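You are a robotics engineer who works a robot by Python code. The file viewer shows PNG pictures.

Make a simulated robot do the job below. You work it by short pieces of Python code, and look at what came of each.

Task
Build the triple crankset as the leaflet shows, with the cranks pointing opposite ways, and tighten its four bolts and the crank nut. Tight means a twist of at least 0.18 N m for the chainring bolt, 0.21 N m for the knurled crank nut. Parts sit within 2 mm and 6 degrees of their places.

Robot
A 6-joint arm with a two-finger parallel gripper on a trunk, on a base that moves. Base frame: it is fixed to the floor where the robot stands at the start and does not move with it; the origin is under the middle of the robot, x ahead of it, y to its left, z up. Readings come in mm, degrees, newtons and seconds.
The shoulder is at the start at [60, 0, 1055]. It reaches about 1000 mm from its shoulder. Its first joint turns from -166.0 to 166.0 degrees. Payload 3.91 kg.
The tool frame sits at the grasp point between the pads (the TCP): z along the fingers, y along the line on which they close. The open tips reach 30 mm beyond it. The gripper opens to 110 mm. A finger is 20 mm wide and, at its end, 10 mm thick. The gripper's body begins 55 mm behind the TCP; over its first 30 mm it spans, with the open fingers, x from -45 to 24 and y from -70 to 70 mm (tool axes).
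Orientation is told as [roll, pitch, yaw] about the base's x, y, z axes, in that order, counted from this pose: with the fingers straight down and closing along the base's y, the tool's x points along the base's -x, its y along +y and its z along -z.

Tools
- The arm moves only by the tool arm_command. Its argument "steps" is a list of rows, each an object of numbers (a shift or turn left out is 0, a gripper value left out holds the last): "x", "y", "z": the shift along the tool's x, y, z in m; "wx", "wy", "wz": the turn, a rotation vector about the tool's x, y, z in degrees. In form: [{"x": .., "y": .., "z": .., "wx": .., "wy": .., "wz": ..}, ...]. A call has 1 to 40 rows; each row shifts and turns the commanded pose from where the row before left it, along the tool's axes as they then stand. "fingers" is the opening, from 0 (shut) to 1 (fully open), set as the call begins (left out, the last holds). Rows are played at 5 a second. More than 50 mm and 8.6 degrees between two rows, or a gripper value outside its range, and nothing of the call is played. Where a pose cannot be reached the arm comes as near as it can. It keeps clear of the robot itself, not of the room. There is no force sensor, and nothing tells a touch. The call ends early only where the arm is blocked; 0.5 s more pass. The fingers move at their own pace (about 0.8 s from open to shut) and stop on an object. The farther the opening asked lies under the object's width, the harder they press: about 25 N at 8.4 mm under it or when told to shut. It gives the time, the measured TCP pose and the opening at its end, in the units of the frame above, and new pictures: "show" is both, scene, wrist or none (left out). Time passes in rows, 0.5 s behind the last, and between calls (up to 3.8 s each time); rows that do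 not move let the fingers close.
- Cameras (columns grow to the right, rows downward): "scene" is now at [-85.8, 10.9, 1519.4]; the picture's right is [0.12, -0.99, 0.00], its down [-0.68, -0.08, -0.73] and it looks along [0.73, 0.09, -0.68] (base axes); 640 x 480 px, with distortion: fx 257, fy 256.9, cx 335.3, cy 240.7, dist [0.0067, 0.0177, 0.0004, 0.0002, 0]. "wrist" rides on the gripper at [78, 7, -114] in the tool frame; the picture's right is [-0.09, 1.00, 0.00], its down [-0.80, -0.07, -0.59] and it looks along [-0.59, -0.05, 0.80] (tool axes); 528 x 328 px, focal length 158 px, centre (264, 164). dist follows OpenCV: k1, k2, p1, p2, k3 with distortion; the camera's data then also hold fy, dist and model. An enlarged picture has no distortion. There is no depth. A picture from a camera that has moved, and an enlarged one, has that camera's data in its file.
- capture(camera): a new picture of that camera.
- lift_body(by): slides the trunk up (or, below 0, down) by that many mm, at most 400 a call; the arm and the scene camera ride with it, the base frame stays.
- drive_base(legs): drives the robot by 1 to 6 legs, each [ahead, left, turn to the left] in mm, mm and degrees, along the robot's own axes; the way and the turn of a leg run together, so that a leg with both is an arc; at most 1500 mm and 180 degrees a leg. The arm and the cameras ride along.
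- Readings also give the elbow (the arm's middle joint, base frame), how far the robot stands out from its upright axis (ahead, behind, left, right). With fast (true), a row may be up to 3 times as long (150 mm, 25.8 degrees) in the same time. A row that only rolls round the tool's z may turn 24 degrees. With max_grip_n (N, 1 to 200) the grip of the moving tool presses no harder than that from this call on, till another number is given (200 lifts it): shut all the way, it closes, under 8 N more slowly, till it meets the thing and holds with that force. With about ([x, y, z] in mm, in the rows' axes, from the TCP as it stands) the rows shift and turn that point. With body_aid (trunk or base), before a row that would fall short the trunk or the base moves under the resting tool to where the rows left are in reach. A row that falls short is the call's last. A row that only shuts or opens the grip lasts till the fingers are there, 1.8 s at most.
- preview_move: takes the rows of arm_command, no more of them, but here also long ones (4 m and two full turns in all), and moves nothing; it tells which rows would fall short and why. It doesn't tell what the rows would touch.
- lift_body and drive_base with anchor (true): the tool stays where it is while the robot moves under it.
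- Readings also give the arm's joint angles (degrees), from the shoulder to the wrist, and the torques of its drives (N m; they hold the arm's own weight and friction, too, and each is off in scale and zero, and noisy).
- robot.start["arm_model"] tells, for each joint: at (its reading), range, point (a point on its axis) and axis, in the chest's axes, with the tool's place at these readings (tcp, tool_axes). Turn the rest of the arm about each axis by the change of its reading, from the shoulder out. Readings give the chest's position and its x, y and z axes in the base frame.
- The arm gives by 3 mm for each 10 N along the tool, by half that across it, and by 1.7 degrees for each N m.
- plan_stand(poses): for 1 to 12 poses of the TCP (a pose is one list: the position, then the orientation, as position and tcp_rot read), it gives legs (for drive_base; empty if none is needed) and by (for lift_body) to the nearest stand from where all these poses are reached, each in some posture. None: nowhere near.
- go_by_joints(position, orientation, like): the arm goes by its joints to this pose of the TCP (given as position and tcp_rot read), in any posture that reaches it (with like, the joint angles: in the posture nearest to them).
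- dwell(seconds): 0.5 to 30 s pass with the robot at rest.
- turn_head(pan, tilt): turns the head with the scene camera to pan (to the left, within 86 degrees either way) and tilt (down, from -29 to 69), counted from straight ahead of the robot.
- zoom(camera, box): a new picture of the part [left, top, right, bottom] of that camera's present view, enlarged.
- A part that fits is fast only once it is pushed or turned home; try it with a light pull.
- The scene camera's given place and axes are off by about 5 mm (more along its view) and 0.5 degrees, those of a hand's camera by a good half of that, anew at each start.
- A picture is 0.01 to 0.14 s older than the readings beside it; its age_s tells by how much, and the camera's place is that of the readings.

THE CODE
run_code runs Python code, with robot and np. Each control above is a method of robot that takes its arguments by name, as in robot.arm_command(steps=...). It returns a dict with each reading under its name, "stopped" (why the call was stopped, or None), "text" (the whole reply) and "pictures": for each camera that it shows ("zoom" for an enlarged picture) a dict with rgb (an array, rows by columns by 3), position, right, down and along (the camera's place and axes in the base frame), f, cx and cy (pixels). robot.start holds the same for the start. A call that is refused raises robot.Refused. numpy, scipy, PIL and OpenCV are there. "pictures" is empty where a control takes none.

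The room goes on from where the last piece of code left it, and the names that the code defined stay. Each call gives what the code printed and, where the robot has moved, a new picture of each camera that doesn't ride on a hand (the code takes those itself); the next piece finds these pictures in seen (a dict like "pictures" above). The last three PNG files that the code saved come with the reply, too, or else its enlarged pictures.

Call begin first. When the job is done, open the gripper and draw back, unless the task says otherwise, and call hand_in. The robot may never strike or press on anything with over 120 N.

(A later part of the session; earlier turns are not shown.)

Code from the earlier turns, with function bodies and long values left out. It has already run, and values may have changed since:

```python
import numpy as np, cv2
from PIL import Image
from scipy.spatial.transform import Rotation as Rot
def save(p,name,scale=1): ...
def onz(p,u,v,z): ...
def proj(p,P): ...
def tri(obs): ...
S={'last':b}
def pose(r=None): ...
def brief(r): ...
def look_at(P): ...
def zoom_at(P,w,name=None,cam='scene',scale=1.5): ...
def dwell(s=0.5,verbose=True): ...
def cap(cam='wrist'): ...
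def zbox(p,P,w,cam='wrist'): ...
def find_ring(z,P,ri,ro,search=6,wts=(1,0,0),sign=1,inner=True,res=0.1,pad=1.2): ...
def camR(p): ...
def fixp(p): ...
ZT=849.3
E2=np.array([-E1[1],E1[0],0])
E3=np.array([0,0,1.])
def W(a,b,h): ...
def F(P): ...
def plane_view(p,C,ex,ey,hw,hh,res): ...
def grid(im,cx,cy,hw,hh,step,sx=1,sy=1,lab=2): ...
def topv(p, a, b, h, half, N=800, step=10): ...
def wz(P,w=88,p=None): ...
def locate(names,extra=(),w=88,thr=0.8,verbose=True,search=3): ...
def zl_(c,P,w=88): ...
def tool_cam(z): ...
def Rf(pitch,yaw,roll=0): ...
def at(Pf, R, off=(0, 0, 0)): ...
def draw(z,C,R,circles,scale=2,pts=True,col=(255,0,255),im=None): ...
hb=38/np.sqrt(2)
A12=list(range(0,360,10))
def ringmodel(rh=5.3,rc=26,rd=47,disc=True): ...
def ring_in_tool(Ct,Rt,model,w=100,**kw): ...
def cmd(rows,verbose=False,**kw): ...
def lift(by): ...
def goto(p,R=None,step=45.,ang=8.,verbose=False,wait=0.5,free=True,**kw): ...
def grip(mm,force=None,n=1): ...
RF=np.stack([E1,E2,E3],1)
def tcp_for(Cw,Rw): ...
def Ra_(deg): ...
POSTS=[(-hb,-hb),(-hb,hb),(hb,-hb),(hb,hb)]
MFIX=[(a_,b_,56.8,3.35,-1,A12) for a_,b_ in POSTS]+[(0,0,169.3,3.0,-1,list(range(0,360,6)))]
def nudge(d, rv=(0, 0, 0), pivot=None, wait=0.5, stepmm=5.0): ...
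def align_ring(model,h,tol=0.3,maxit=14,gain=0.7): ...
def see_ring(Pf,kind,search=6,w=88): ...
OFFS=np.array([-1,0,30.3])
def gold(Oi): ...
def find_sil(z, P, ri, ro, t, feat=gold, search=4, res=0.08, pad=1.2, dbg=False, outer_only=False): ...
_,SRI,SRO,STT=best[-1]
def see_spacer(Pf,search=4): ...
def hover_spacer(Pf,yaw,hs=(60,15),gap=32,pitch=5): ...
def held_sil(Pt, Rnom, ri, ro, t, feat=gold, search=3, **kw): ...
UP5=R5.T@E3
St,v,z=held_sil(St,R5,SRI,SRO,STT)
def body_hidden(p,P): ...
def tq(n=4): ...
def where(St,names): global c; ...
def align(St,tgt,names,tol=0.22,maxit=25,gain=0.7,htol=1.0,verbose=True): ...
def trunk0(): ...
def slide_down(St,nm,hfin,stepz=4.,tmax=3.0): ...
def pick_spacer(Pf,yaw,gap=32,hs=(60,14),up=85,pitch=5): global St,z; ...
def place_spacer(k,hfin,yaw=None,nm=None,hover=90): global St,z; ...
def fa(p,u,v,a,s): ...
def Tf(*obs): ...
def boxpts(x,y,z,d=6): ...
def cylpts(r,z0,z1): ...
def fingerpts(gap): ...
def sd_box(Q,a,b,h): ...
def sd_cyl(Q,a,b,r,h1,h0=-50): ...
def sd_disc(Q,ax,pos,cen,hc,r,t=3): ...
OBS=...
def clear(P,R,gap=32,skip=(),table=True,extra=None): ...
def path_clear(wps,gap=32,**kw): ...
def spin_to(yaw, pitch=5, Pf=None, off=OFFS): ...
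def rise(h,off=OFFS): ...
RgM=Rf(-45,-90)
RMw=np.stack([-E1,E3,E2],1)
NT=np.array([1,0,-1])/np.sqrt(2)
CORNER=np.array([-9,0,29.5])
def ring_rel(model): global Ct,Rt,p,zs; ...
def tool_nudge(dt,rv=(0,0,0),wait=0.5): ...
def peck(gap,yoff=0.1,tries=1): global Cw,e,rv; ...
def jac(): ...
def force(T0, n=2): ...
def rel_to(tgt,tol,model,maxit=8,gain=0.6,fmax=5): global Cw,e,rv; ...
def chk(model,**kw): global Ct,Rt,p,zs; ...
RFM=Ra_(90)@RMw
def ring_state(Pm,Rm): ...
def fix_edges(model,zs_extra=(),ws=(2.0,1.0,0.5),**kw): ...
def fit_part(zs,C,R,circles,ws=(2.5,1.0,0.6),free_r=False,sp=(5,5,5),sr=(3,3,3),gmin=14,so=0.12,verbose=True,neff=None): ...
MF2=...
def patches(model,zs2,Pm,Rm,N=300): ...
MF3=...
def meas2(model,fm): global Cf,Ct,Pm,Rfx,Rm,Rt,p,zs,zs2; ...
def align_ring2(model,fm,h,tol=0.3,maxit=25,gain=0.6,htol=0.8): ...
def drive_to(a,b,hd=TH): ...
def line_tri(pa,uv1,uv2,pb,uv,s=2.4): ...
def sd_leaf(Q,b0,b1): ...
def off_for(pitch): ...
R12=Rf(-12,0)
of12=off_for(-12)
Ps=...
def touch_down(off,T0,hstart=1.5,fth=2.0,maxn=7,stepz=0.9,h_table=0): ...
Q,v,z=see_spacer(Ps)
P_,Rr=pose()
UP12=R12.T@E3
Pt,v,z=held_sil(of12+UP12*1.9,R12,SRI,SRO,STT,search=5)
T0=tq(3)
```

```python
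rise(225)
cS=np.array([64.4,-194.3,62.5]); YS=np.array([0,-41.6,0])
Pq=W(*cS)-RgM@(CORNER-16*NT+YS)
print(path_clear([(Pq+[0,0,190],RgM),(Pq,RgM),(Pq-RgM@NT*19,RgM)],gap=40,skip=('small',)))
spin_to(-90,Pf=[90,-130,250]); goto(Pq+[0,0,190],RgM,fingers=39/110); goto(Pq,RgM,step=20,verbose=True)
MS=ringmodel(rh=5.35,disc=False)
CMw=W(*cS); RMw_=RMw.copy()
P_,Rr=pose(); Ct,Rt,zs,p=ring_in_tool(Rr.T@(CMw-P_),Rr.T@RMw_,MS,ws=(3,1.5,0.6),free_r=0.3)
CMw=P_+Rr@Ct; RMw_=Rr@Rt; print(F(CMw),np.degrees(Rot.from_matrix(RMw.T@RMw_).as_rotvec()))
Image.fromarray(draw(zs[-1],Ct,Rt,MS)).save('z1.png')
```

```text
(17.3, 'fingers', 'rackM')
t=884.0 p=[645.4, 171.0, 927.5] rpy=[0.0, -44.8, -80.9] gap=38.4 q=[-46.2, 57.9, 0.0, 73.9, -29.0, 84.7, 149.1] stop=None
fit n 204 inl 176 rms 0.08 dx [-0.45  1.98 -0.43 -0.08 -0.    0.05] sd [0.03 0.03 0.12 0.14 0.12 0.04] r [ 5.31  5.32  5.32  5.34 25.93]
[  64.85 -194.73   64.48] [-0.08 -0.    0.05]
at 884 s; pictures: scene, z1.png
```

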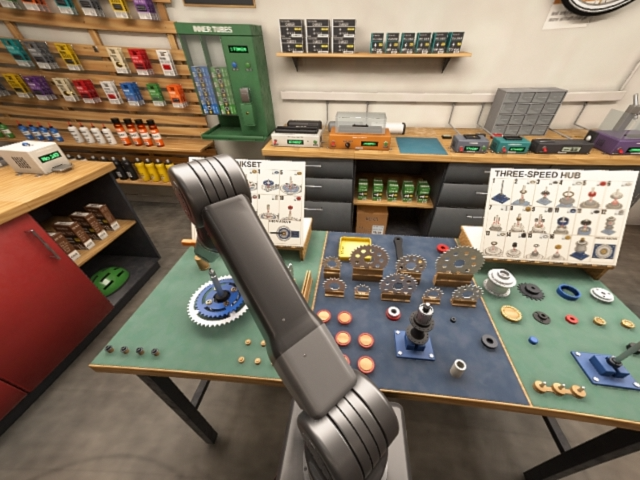

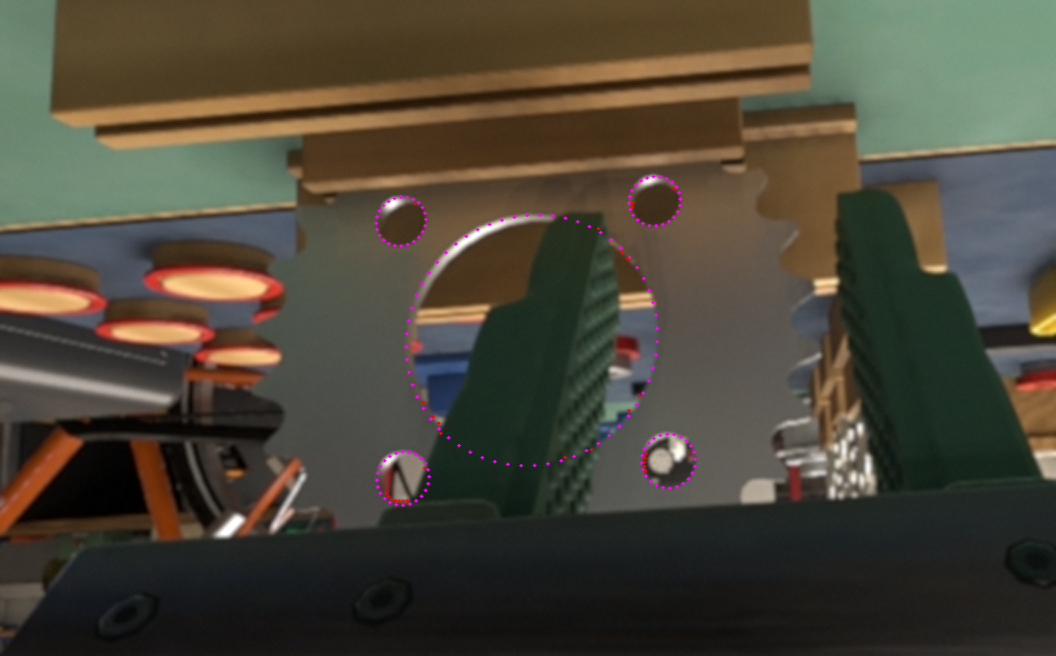

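```python
MS=ringmodel(rh=5.32,rc=25.95,disc=False)
ok=rel_to([0,-42.3,-5],[1,0.8,1],MS) and rel_to([0,-42.3,2.0],[0.7,0.7,0.45],MS,maxit=12)
if ok:
    T0=tq(3); print(grip(0,10),grip(0,200),force(T0)); chk(MS)
    lift(3); chk(MS); lift(32); chk(MS); print(force(T0))
zw=tool_cam(zbox(p,[0,-15,28],160)); Image.fromarray(draw(zw,Ct,Rt,MS,pts=False,scale=1.5)).save('z1.png')
```

```text
ok [  0.56 -42.12  -4.86] [-0.02 -0.06  0.08] f [-0.12  0.64  0.72]
ok [  0.12 -42.75   2.15] [ 0.05 -0.04  0.07] f [0.2  0.23 0.28]
31.7 31.0 [-0.74  0.13 -0.2 ]
u,y,d [ -0.19 -41.8    2.31] tilt 45.42 side -0.09 spin 0.92 n 187 gap 31.0
u,y,d [ -0.18 -41.82   2.24] tilt 45.34 side -0.08 spin 0.90 n 185 gap 31.0
u,y,d [ -0.19 -41.85   2.13] tilt 45.15 side 0.02 spin 0.84 n 177 gap 31.0
[ 0.34 -0.16 -0.86]
at 898 s; pictures: scene, z1.png
```

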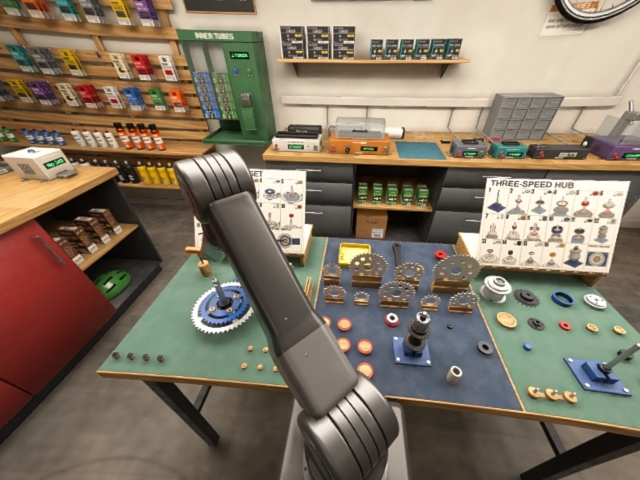

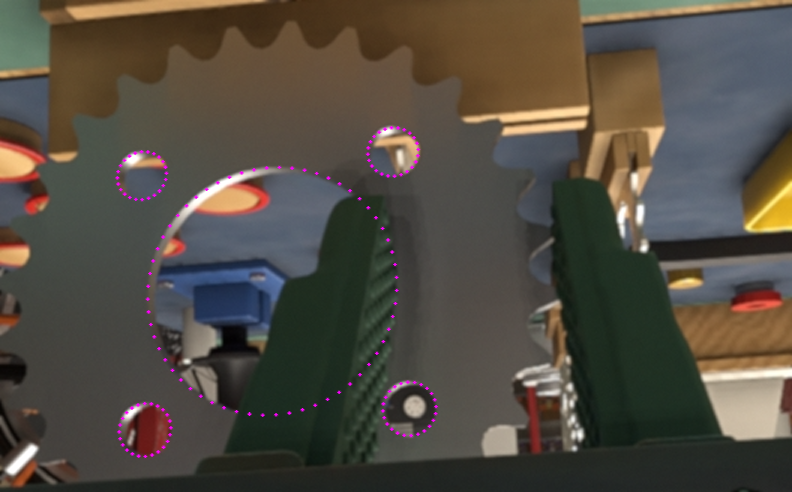

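```python
del OBS['small']
goto(S['cmd'][0]+[0,0,40],step=10)
goto(*tcp_for(W(55,-170,235),RMw),step=15); trunk0()
for an in (45,90):
    goto(*tcp_for(W(40,-140,215),Ra_(an)@RMw),step=15,ang=4); chk(MS)
print(brief(S['last']), path_clear([tcp_for(W(4,0,200),RFM),tcp_for(W(4,0,66),RFM)],gap=31,skip=('hub',)))
goto(*tcp_for(W(4,0,200),RFM),step=15); goto(*tcp_for(W(4,0,185),RFM),step=10)
for h in (150,110,72):
    goto(*tcp_for(W(4,0,h),RFM),step=12)
goto(*tcp_for(W(0.3,0,66),RFM),step=3)
chk(MS)
Pm,Rm,Cf,Rfx,zs2=fix_edges(MF2,neff=8); print(ring_state(Pm,Rm))
print(meas2(MS,MF3)); patches(MF3,zs2,Pm,Rm,N=200)
zw=tool_cam(zbox(p,Ct,130)); Image.fromarray(draw(zw,Cf,Rfx,MFIX,pts=False,im=draw(zw,Ct,Rt,MS,pts=False,col=(0,255,255)))).save('z1.png')
```

```text
u,y,d [ -0.27 -41.83   2.19] tilt 45.09 side -0.22 spin 0.80 n 189 gap 31.0
u,y,d [ -0.23 -41.87   2.01] tilt 45.27 side -0.14 spin 0.85 n 203 gap 31.0
t=910.2 p=[620.6, 162.0, 1088.7] rpy=[-0.7, 45.0, -81.9] gap=31.0 q=[-18.3, 25.6, 0.0, 87.5, 50.0, 60.8, 86.4] stop=None (7.8, 'fingers', 'spindle')
u,y,d [ -0.23 -41.86   1.96] tilt 45.45 side -0.36 spin 0.78 n 149 gap 31.0
fit n 156 inl 141 rms 0.14 dx [ 0.69 -0.03  0.35  0.02 -0.04 -0.04] sd [0.05 0.11 0.13 0.04 0.04 0.04] 
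(array([-0.46, -1.62, 65.34]), array([-0.07, -0.24, -0.03]))
(array([-0.24, -1.81, 65.62]), array([-0.1 , -0.31, -0.07]))
at 921 s; pictures: scene, s.png, z1.png
```

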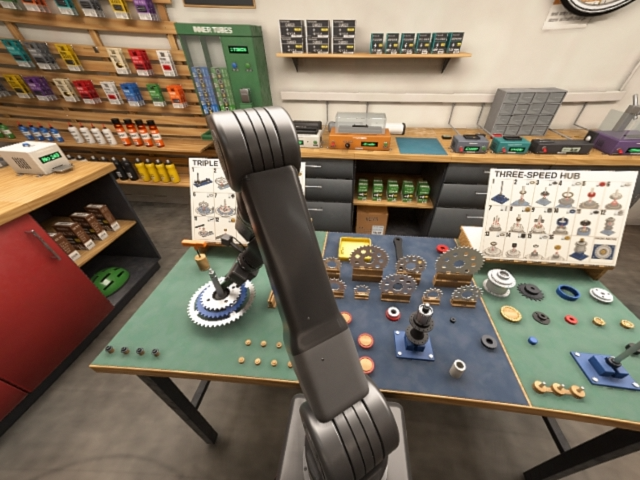

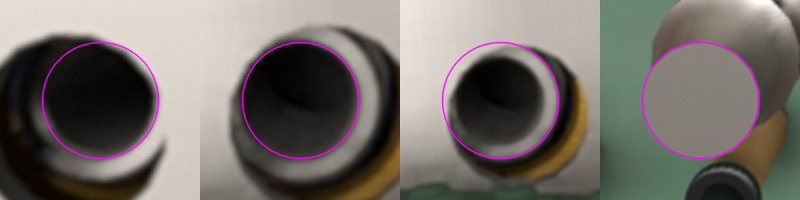

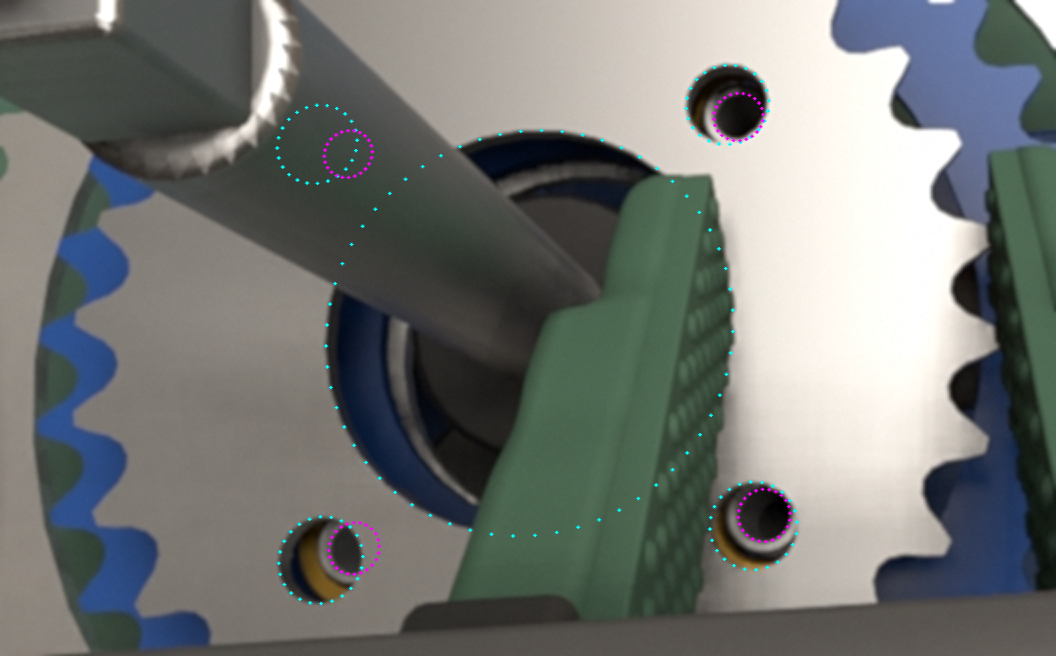

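```python
nudge([0.2,1.5,-1.8])
ok=align_ring2(MS,MF3,63.1,tol=0.35,htol=0.7,maxit=30)
C,rv=meas2(MS,MF3); print(C,rv); patches(MF3,zs2,Pm,Rm,N=200)
if ok and np.hypot(*C[:2])+abs(rv[2])*0.663<0.5:
    print(grip(35.5)); dwell(0.5,False)
p=tool_cam(cap()); zw=tool_cam(zbox(p,Ct,130)); save(zw,'z1.png',2)
```

```text
aligned [-0.29 -0.03 63.7 ] [-0.09 -0.11 -0.01] [ 0.11  0.56 -0.22] 3
[-0.29 -0.11 63.78] [-0.13 -0.13  0.05]
36.2
at 928 s; pictures: scene, s.png, z1.png
```

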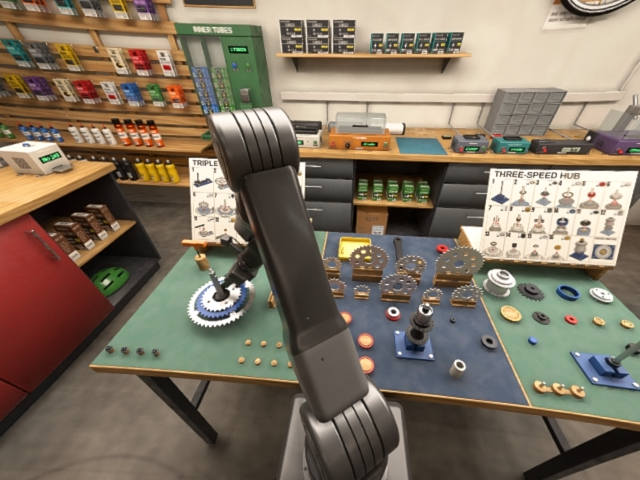

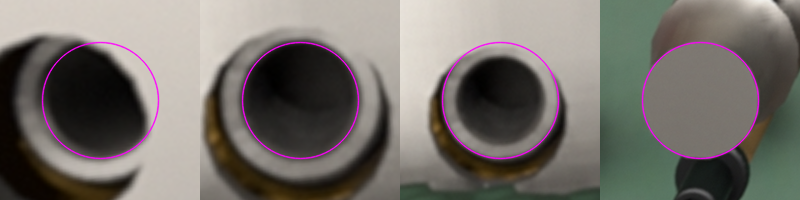

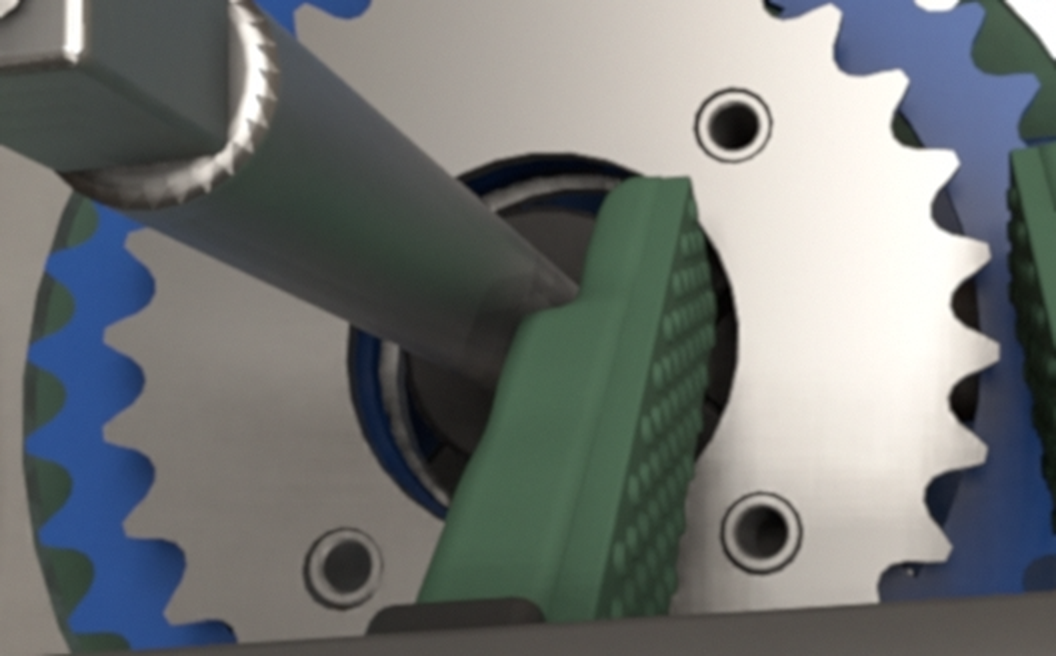

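```python
lift(5); nudge([6,-4,6]); p0,Ra,_=S['cmd']; goto(p0-60*Ra[:,2],step=15); trunk0()
goto(at([-10,-40,190],Rf(30,-90),OFFS),Rf(30,-90),fingers=1.0)
c=locate(['p0','p1','p2','p3','top','e0'],search=4)
z=zl_(c,W(0,0,57),110)
C_,R_=fit_part([z],W(0,0,57.5),RF,MS,sp=(.3,.3,3),sr=(1,1,.3)); print(F(C_))
OBS['smallring']=lambda Q:sd_cyl(Q,0,0,61,58,53)
rise(230); spin_to(0,Pf=[-100,150,230]); 
goto(at([-176,180,60],Rf(-30,0),[0,0,45]),Rf(-30,0),step=25,verbose=True)
cb=fixp(cap()); zb1=wz(W(-170,160,20),110,cb); zb2=wz(W(-170,222,20),110,cb)
Image.fromarray(np.vstack([cv2.resize(q['rgb'],None,fx=2,fy=2,interpolation=cv2.INTER_CUBIC) for q in (zb1,zb2)])).save('z1.png')
```

```text
loc ['p0', 'p1', 'p2', 'p3', 'top'] corr [ 0.54 -0.42 -0.59 -0.02  0.03 -0.01] sd [0.21 0.21 0.29] maxres 0.7 TCP F [-12.26 -54.14 215.14] rpy [  0.23  29.85 -80.68]
fit n 226 inl 203 rms 0.12 dx [ 0.03 -0.11 -0.08 -0.03 -0.03  0.07] sd [0.02 0.02 0.14 0.22 0.21 0.03] 
[ 0.03 -0.11 57.42]
t=942.2 p=[291.4, 450.8, 946.4] rpy=[0.1, -30.3, 9.3] gap=109.6 q=[-90.6, 51.9, 0.0, 77.6, -36.9, 57.0, 113.2] stop=None
at 942 s; pictures: scene, z1.png
```

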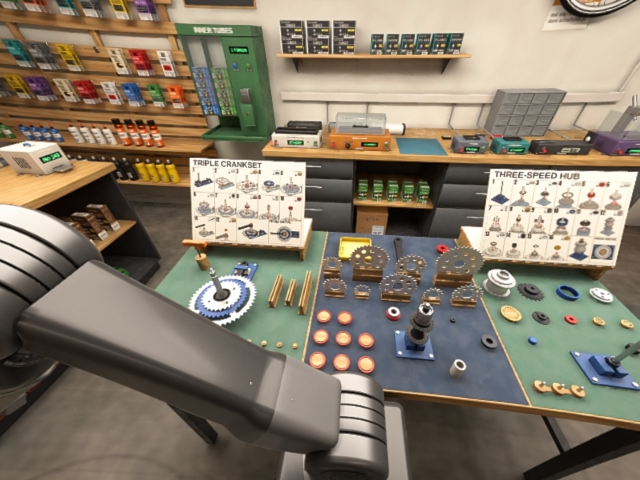

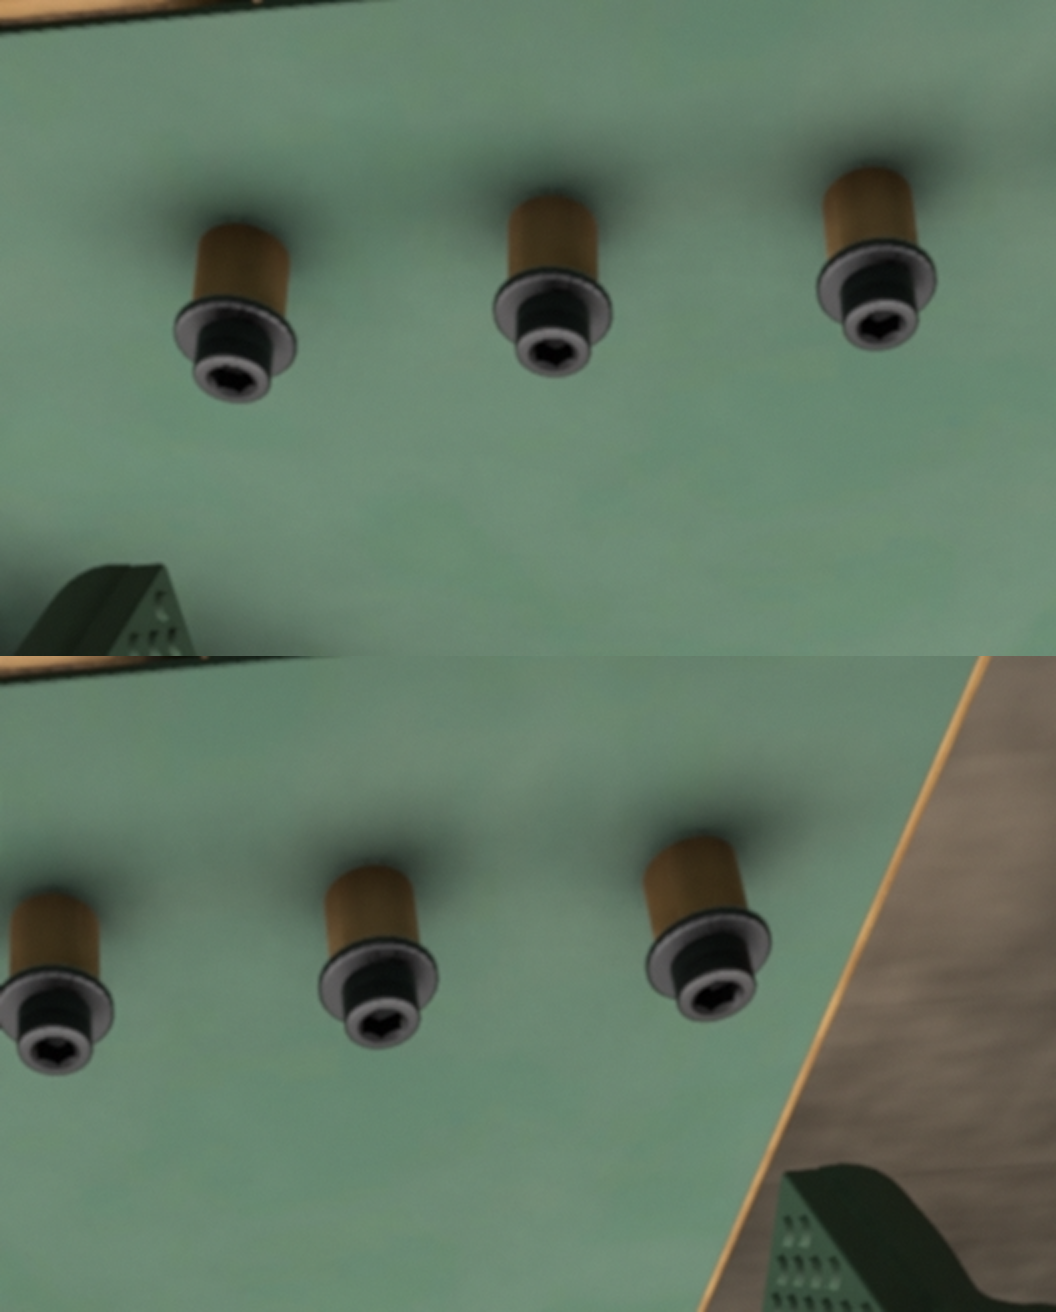

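```python
goto(at([-165,180,55],Rf(15,0),OFFS),Rf(15,0),step=25)
ct=fixp(cap()); zb3=wz(W(-170,160,20),120,ct); zb4=wz(W(-170,225,20),120,ct)
BOLT=[]
for (zs_,u,v),zt3 in zip([(zb1,232,379),(zb1,553,351),(zb1,880,324),(zb2,716,995-656)],[zb3,zb3,zb4,zb4]):
    P=onz(zs_,u/2,v/2,ZT+23); X,sc_=find_ring(zt3,P,0,2.7,search=6,wts=(.33,.33,.33),sign=-1,pad=1.5)
    Xt,e=tri([(zs_,u/2,v/2),(zt3,*proj(zt3,X)[0])]); print(F(Xt),e,sc_); BOLT.append(F(Xt))
b1=BOLT[1]
A=grid(plane_view(zb1,W(b1[0],b1[1],12),-E2,E3,16,20,0.06),b1[1],12,16,20,2,sx=-1)
B=np.hstack([topv(zt3,b[0],b[1],b[2],9,N=333,step=100) for b,zt3 in zip(BOLT[:2],[zb3,zb3])]); B2=np.hstack([topv(zb4,b[0],b[1],b[2],9,N=333,step=100) for b in BOLT[2:]])
Image.fromarray(np.hstack([A,np.vstack([B,B2])[:A.shape[0]]])).save('z1.png')
goto(at([-100,170,110],Rf(0,0),OFFS),Rf(0,0),step=25); goto(at([75,170,120],Rf(-50,0),OFFS),Rf(-50,0),step=25,verbose=True)
k1=wz(W(153,153,80),200); save(k1,'z2.png',2)
```

```text
[-163.09  118.8    18.39] [0.7332602639522221, 0.7332602639521175] 0.6377038955688477
[-170.28  164.47   24.17] [1.3090491642873168, 1.3090491642872806] 0.7082527279853821
[-171.16  202.11   24.91] [1.3606718900923045, 1.3606718900922918] 0.6480908989906311
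[-170.33  241.9    24.05] [2.107095321285797, 2.107095321285937] 0.49177491664886475
t=949.2 p=[541.4, 476.5, 987.0] rpy=[0.1, -49.9, 8.9] gap=109.6 q=[-69.2, 55.9, 0.0, 73.1, -65.1, 52.0, 113.0] stop=None
at 949 s; pictures: scene, z1.png, z2.png
```

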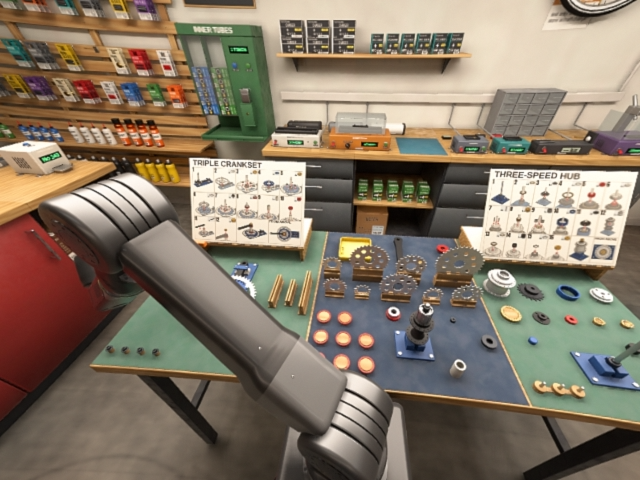

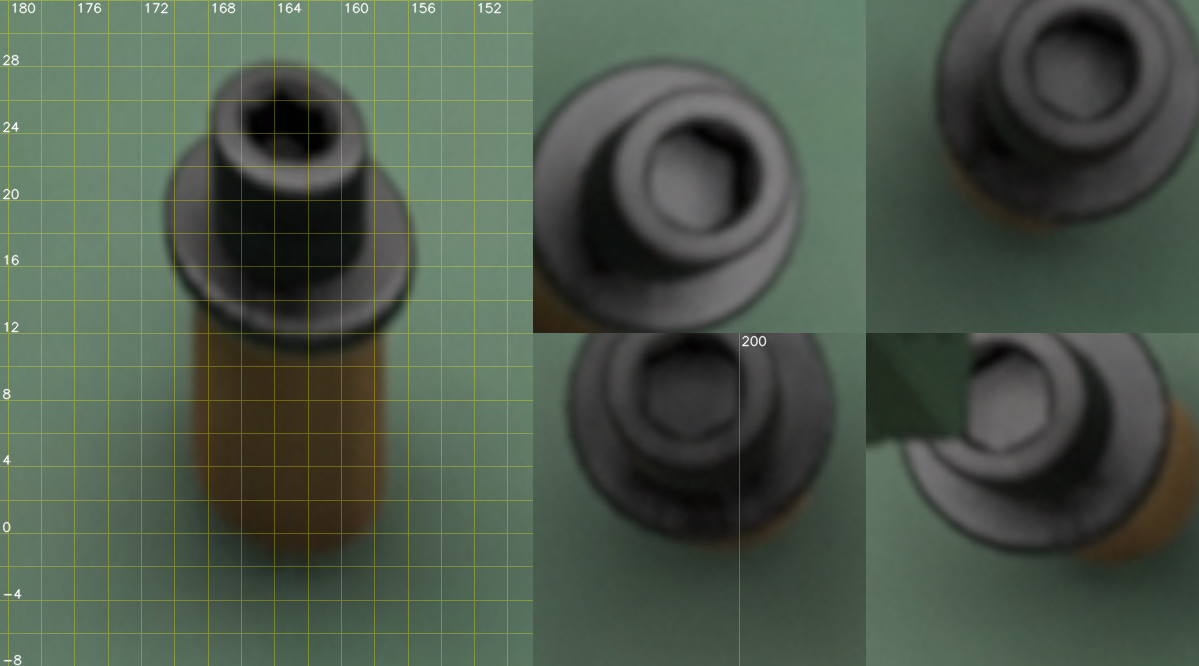

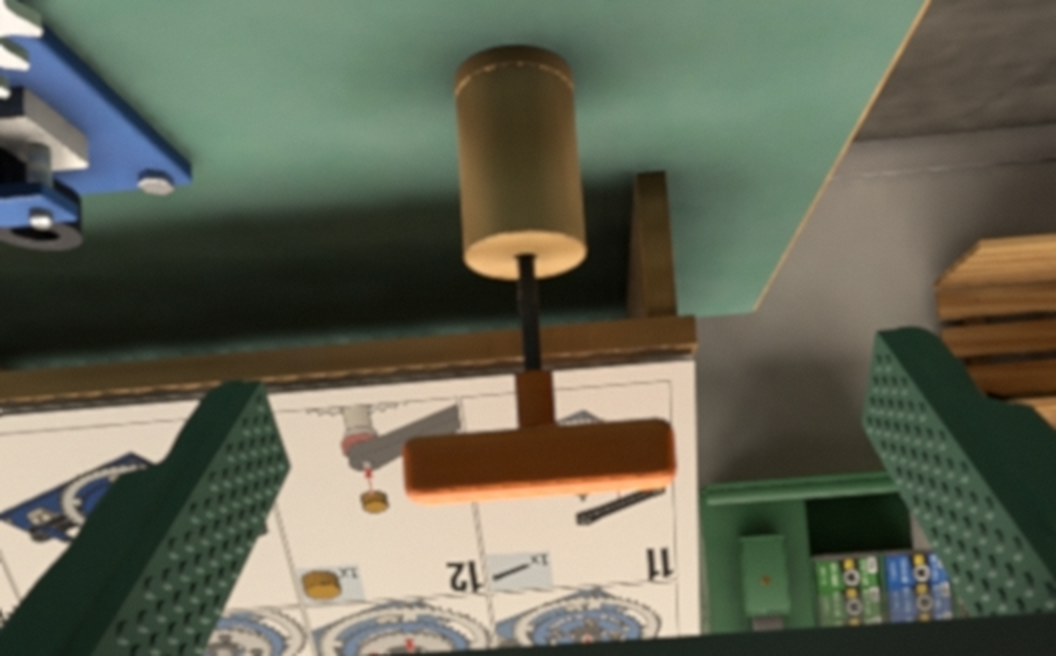

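```python
def fit_joint(pics,C,circ,**kw):
    # same circles seen in several pictures: run the edge search per picture
    out=[]
    for z in pics:
        C1,_=fit_part([z],C,RF,circ,ws=(3,1.5,0.7),sp=(5,5,0.001),sr=(.01,.01,.01),verbose=False,**kw); out.append((z,*proj(z,C1)[0])); print('   ',F(C1),S['fit']['n'],S['fit']['rad'])
    return tri(out)
for b,pics in [((-167,121,22),(zb1,zb3)),((-168,163.5,22),(zb1,zb3)),((-168,205.5,22),(zb1,zb4))]:
    obs=[]
    for z in pics:
        X,v=find_ring(z,W(*b),3.2,4.6,search=7,wts=(.33,.33,.33),pad=0.6); obs.append((z,*proj(z,X)[0]))
    X,e=tri(obs); print(F(X),e,v)
A=grid(plane_view(k1,W(153,153,75),-E2,E3,50,80,0.16),153,75,50,80,5,sx=-1)
goto(at([60,170,200],Rf(0,0),OFFS),Rf(0,0),step=25); goto(at([150,153,190],Rf(25,0),OFFS),Rf(25,0),step=25,verbose=True)
k2=wz(W(153,153,125),150)
Image.fromarray(np.hstack([A,np.vstack([topv(k2,153,153,133,50,N=700,step=5),np.zeros((300,700,3),np.uint8)])])).save('z1.png')
```

```text
[-163.57  119.28   18.87] [0.46047626046266166, 0.46047626046270673] 0.5861033201217651
[-163.73  161.56   18.92] [0.46554337703867443, 0.46554337703868215] 0.4611453413963318
[-163.78  203.71   18.91] [0.5042471795887061, 0.5042471795888623] 0.4788471758365631
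!! None ['out of reach, approached as far as the arm can: row 4 (row 4: joint 3, 5 at its end (1 is at the shoulder); short by 21.0 mm and 5.0 degrees)'] t=953.4 p=[610.1, 479.7, 1074.1] rpy=[-0.1, 15.2, 9.1] gap=109.6 q=[-51.5, 71.4, 0.0, 3.4, 13.0, 114.0, 56.4] stop=None
Traceback (most recent call last):
  File "code93", line 14, in <module>
    goto(at([60,170,200],Rf(0,0),OFFS),Rf(0,0),step=25); goto(at([150,153,190],Rf(25,0),OFFS),Rf(25,0),step=25,verbose=True)
                                                         ~~~~^^^^^^^^^^^^^^^^^^^^^^^^^^^^^^^^^^^^^^^^^^^^^^^^^^^^^^^^^^^^^^^
  File "code31", line 29, in goto
    if S['bad']: raise RuntimeError('move fell short')
                 ^^^^^^^^^^^^^^^^^^^^^^^^^^^^^^^^^^^^^
RuntimeError: move fell short
at 953 s; pictures: scene
```

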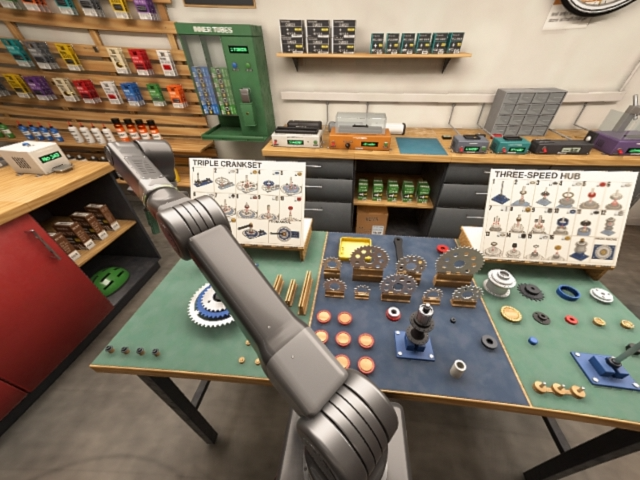

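```python
goto(at([0,60,230],Rf(5,0),OFFS),Rf(5,0)); goto(at([-100,-100,235],Rf(5,0),OFFS),Rf(5,0))
drive_to(-440,-210)
goto(at([60,153,215],Rf(10,0),OFFS),Rf(10,0)); goto(at([150,153,190],Rf(22,0),OFFS),Rf(22,0),step=25,verbose=True)
print(clear(*pose(),110))
k2=wz(W(153,153,125),150)
Image.fromarray(np.hstack([A,np.vstack([topv(k2,153,153,133,50,N=700,step=5),np.zeros((300,700,3),np.uint8)])])).save('z1.png')
```

```text
robot at [-446.19 -220.7 ] 9.5 None []
t=963.8 p=[649.5, 480.1, 1067.5] rpy=[0.1, 21.8, 9.2] gap=109.6 q=[-35.9, 61.3, 0.0, 26.1, 13.5, 109.8, 38.6] stop=None
(41.6, 'fingers', 'key')
at 964 s; pictures: scene, z1.png
```

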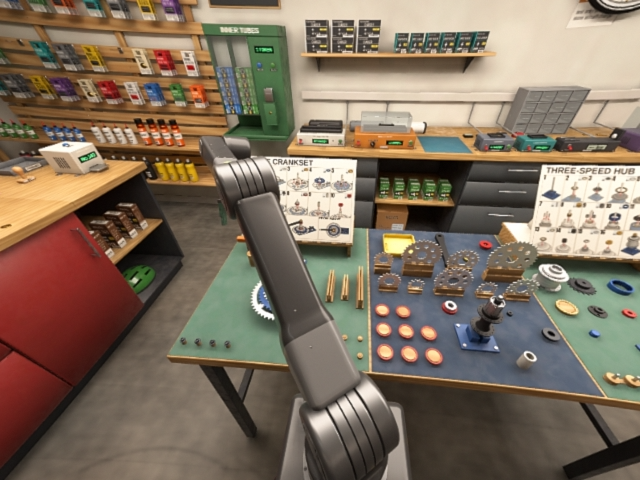

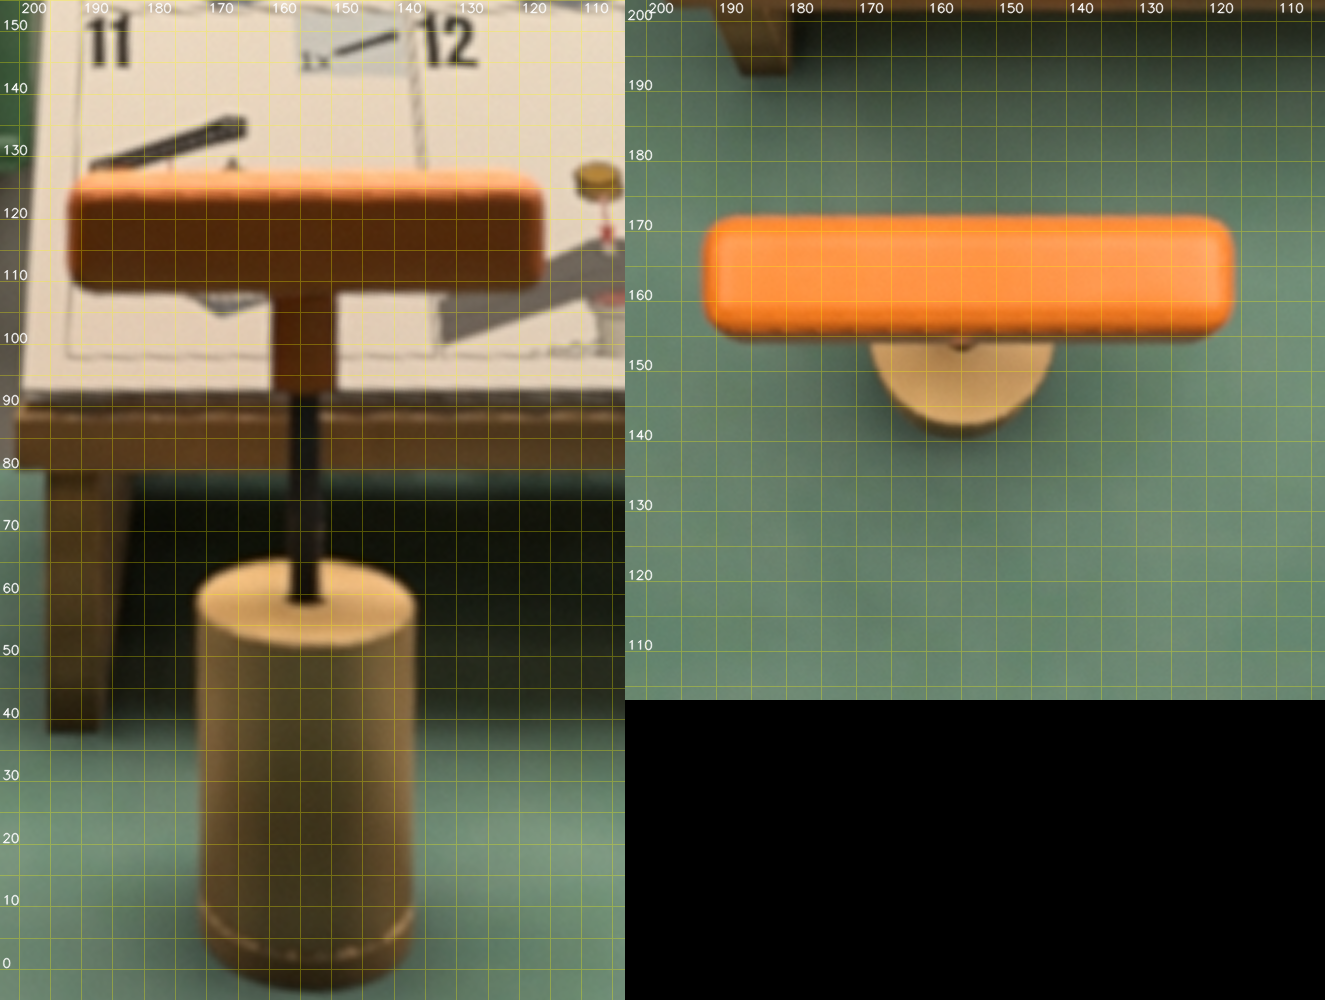

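```python
OBS['key']=lambda Q:np.minimum(sd_cyl(Q,165,154.5,19,55),sd_box(Q,(156,174),(113,196),(55,126)))
goto(at([40,153,215],Rf(5,0),OFFS),Rf(5,0)); spin_to(107,Pf=[-165,120,215])
Rb_=Rf(5,107); goto(at([-165,120,45],Rb_,OFFS),Rb_,step=25,fingers=22/110)
z1=wz(W(-165,120,20))
goto(at([-165,120,28],Rb_,OFFS),Rb_,step=10)
z2=wz(W(-165,120,20))
MBOLT=[(0,0,0,4.6,-1,A12),(0,0,-6.0,7.6,-1,list(range(0,360,6)))]
def notgreen(Oi):
    Oi=Oi.astype(np.float32); return np.clip(1-((Oi[...,1]-(Oi[...,0]+Oi[...,2])/2)/(Oi.sum(-1)+10)-0.005)/0.04,0,1)*100
Image.fromarray(np.hstack([topv(z2,-165,120,20,14,N=600,step=2),cv2.resize(z2['rgb'],None,fx=600/328,fy=600/328)])).save('z1.png')
for z in (z1,z2):
    C_,R_=fit_part([z],W(-165,120,20),RF,MBOLT[:1],ws=(3,1.5,0.7),sp=(5,5,0.001),sr=(.01,.01,.01),free_r=0.3,gmin=8); print(F(C_))
```

```text
fit n 34 inl 25 rms 0.14 dx [-0.24 -0.13 -0.    0.    0.   -0.  ] sd [0.06 0.05 0.   0.01 0.01 0.01] r [4.13]
[-165.24  119.87   20.  ]
fit n 30 inl 16 rms 0.15 dx [ 1.7  -1.51  0.   -0.   -0.    0.  ] sd [0.08 0.08 0.   0.01 0.01 0.01] r [4.31]
[-163.3   118.49   20.  ]
at 973 s; pictures: scene, z1.png
```

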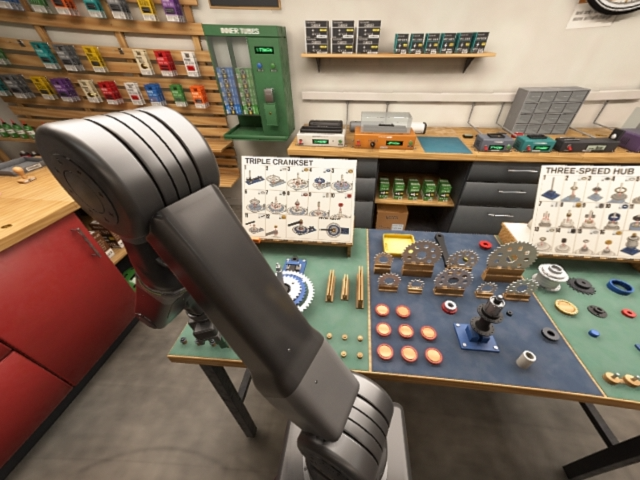

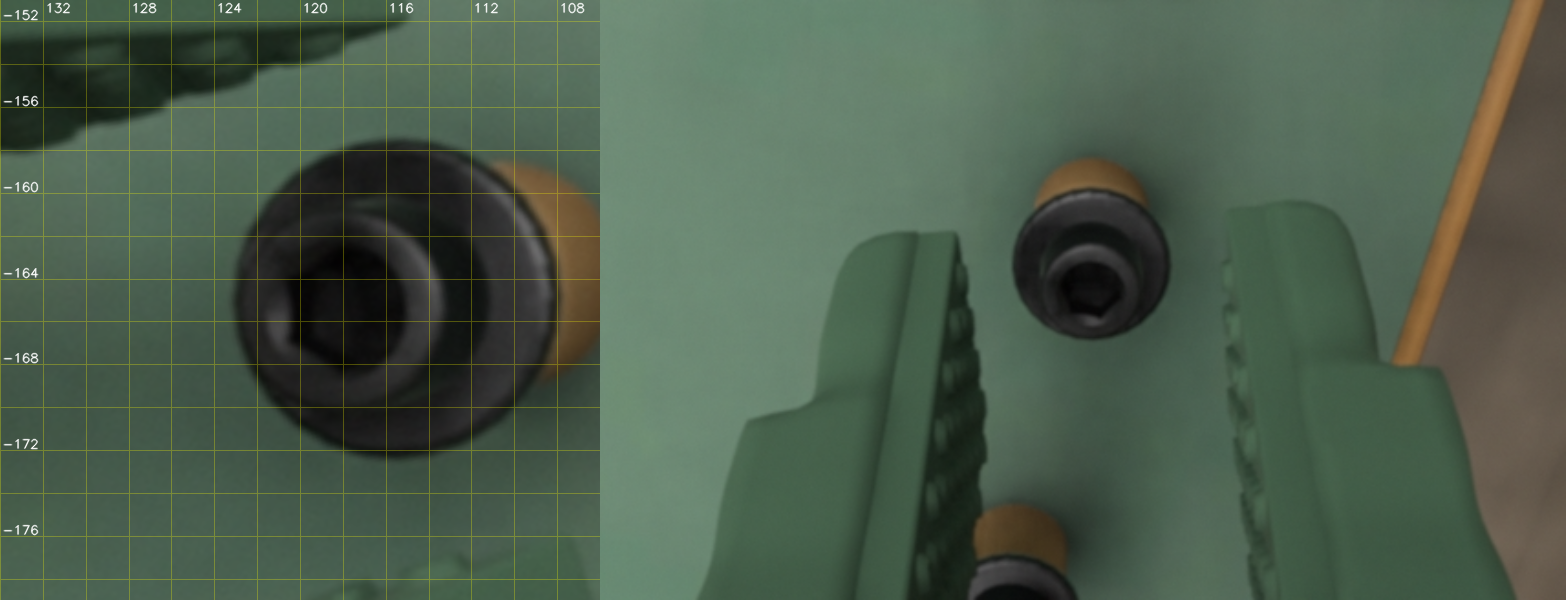

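```python
def dark(Oi): Oi=Oi.astype(np.float32); g=(Oi[...,0]+Oi[...,1])/2; ref=np.percentile(g,85); return np.clip((0.8*ref-g)/(0.25*ref),0,1)*100
def see_bolt(Pf,search=4):
    z=wz(W(*Pf)); X,v=find_sil(z,W(*Pf),0,7.7,1.0,feat=dark,search=search,outer_only=True,pad=0.9); return F(X),v,z
HFL=13.5
Q,v,z=see_bolt([-165,119,HFL],6); print(Q,v)
OFB=np.array([0.0,0,30.3])
goto(at([Q[0],Q[1],HFL+9],Rb_,OFB),Rb_,step=5,fingers=13/110)
def centre_on(seefn,Q,off,tol=0.6,maxit=8):
    for it in range(maxit):
        Q,v,z=seefn(Q); P_,Rr=pose(); e=Q-F(P_+Rr@off)
        if np.hypot(*e[:2])<tol: break
        nudge([0.7*e[0],0.7*e[1],0])
    print('centred',e,'score %.2f'%v,it); return Q,z
save(wz(W(*Q)),'z1.png',1.3); print(see_bolt(Q)[:2],F(pose()[0]+pose()[1]@OFB))
```

```text
[-165.54  118.09   13.5 ] 0.7659969925880432
(array([-165.  ,  118.77,   13.5 ]), 0.61821448802948) [-167.32  117.59   24.02]
at 975 s; pictures: scene, z1.png
```

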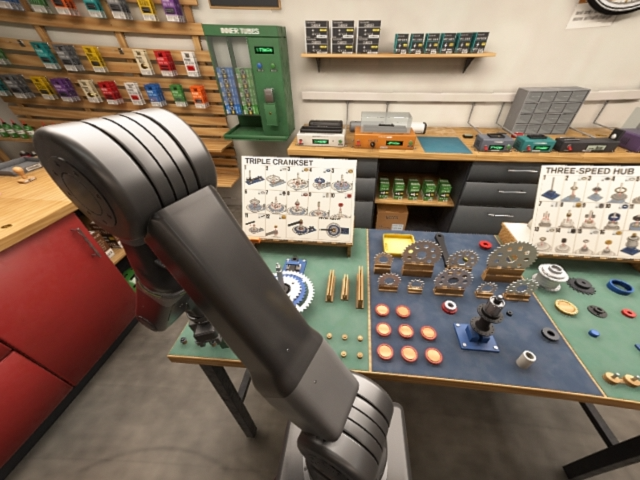

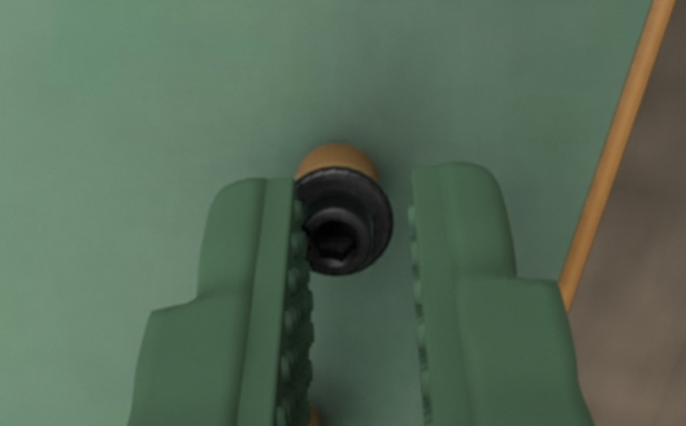

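```python
def greydark(Oi):
    Oi=cv2.GaussianBlur(Oi.astype(np.float32),(0,0),1.2); V=Oi.mean(-1); ch=np.maximum(Oi[...,1]-Oi[...,0],Oi[...,0]-Oi[...,2])/(V+15)
    ref=max(np.percentile(V,90),110)
    return np.clip((0.16-ch)/0.1,0,1)*np.clip((0.85*ref-V)/(0.2*ref),0,1)*100
def see_bolt(Pf,search=4):
    z=wz(W(*Pf)); X,v=find_sil(z,W(*Pf),0,7.7,1.0,feat=greydark,search=search,outer_only=True,pad=0.9,dbg=True); return F(X),v,z
Q,z=centre_on(see_bolt,Q,OFB)
T0=tq(3); touch_down(OFB,T0,hstart=HFL+3.0,maxn=10)
Q2,v,z=see_bolt(Q); print(Q2,v,F(pose()[0]+pose()[1]@OFB))
Image.fromarray(np.hstack([S['dbg'][0],np.repeat((S['dbg'][1]-S['dbg'][1].min())[...,None]*2.5,3,2).clip(0,255).astype(np.uint8)])).save('z1.png')
```

```text
centred [-1.89 -0.63 -9.02] score 0.68 7
touch at 16.1 [-0.13 -0.22  3.61]
[-164.73  117.97   13.5 ] 0.6614291667938232 [-165.63  118.63   16.12]
at 988 s; pictures: scene, z1.png
```

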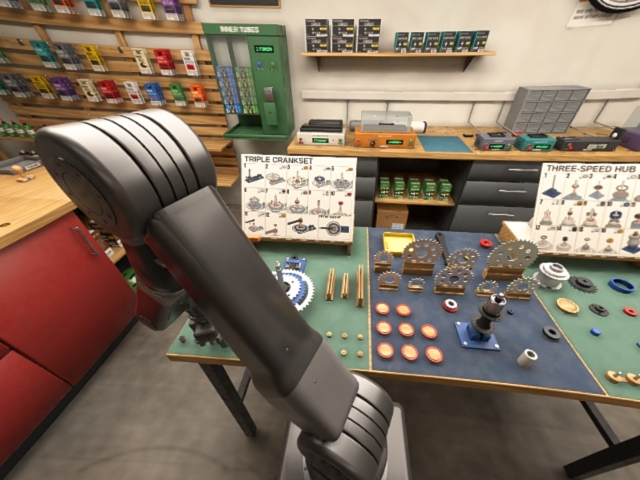

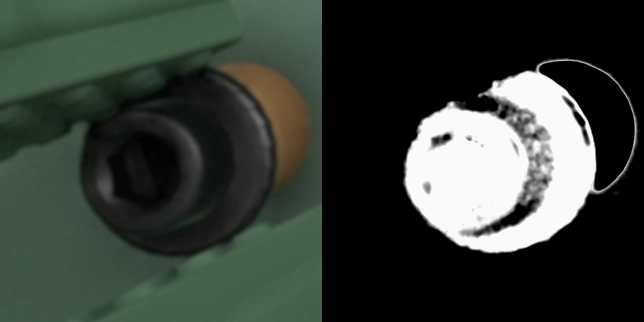

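```python
print(grip(0,10),grip(0,200),force(T0)); lift(4); dwell(0.5,False); print(force(T0)); lift(14); dwell(0.5,False); print(force(T0),S['last']['finger_gap'])
z=tool_cam(zbox(tool_cam(cap()),OFB,88))
goto(at([-150,120,75],Rb_,OFB),Rb_,step=15); trunk0()
goto(at([-130,150,75],Rf(5,0),OFB),Rf(5,0))
P_,Rr=pose(); sc=look_at(P_+Rr@OFB); zs_=zoom_at(P_+Rr@OFB,107)
A=grid(plane_view(zs_,P_+Rr@OFB,np.array(zs_['right']),E3,25,25,0.1),0,0,25,25,5)
Image.fromarray(np.hstack([A,cv2.resize(z['rgb'],(805,500),interpolation=cv2.INTER_CUBIC)])).save('z1.png')
```

```text
8.9 9.0 [ 2.12 -0.11  4.74]
[ 2.51  1.47 -0.43]
[ 0.   -0.18  0.02] 9.0
at 1002 s; pictures: scene, z1.png
```

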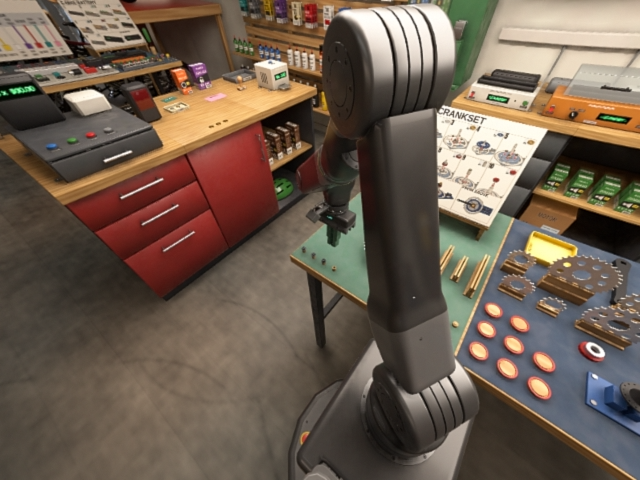

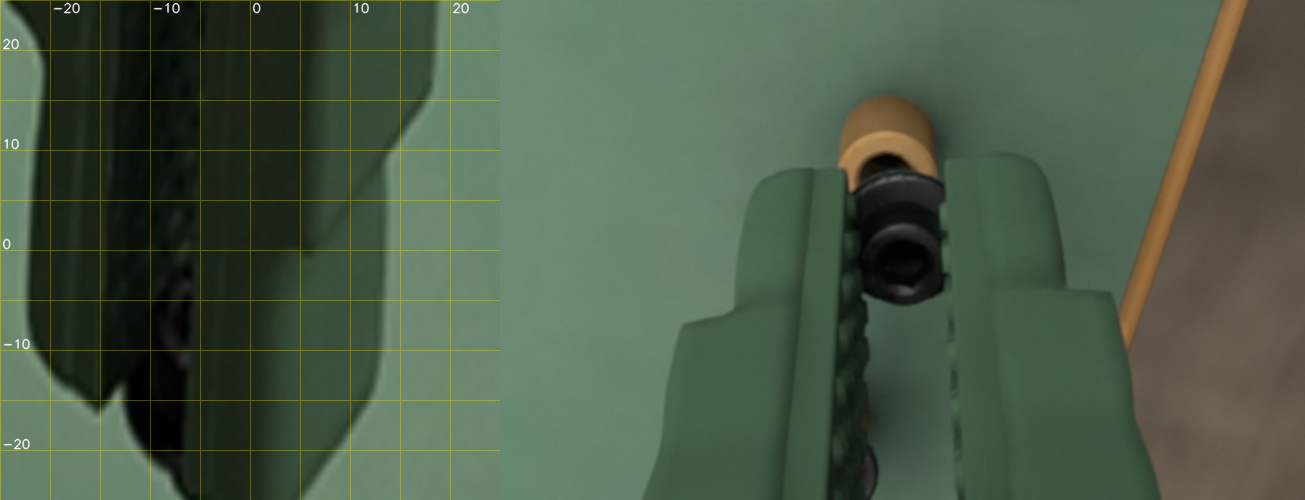

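```python
XH=np.array([np.cos(np.radians(5)),0,np.sin(np.radians(5))]); RP5=np.stack([XH,np.cross(UP5,XH),UP5],1)
MFL=[(0,0,-1.0,7.65,1,list(range(-24,25,3))),(0,0,0,7.65,1,list(range(156,205,3)))]
def held_bolt(B0=None,name=None):
    B0=np.array([0.0,0.12,30.9]) if B0 is None else B0
    z=tool_cam(zbox(tool_cam(cap()),B0,88))
    C,R=fit_part([z],B0,RP5,MFL,ws=(2.0,0.8,0.5),sp=(3,0.05,0.001),sr=(.01,.01,.01),gmin=8,verbose=False,free_r=0.3)
    if name: Image.fromarray(draw(z,C,R,MFL+[(0,0,6,4.6)],scale=2)[150:520,330:730]).save(name)
    return C,S['fit']['n'],S['fit']['rad']
Bt,n,rad=held_bolt(name='z1.png'); print(Bt,n,rad)
tp=POSTS[1]; Rq=Rf(5,135)
print(path_clear([(at([*tp,h],Rq,Bt),Rq) for h in (58,100)],gap=9),[(y,clear(at([*tp,59],Rf(5,135+y),Bt),Rf(5,135+y),17,skip=('smallring','hub'))) for y in (-55,-50,-45,45,50,55)])
```

```text
[ 0.58  0.11 30.95] 34 [7.68 7.54]
(0.0, 'fingers', 'smallring') [(-55, (3.6, 'rail', 'spindle')), (-50, (6.1, 'rail', 'spindle')), (-45, (8.0, 'fingers', 'bluering')), (45, (8.0, 'fingers', 'bluering')), (50, (6.1, 'rail', 'spindle')), (55, (3.6, 'rail', 'spindle'))]
at 1002 s; pictures: z1.png
```

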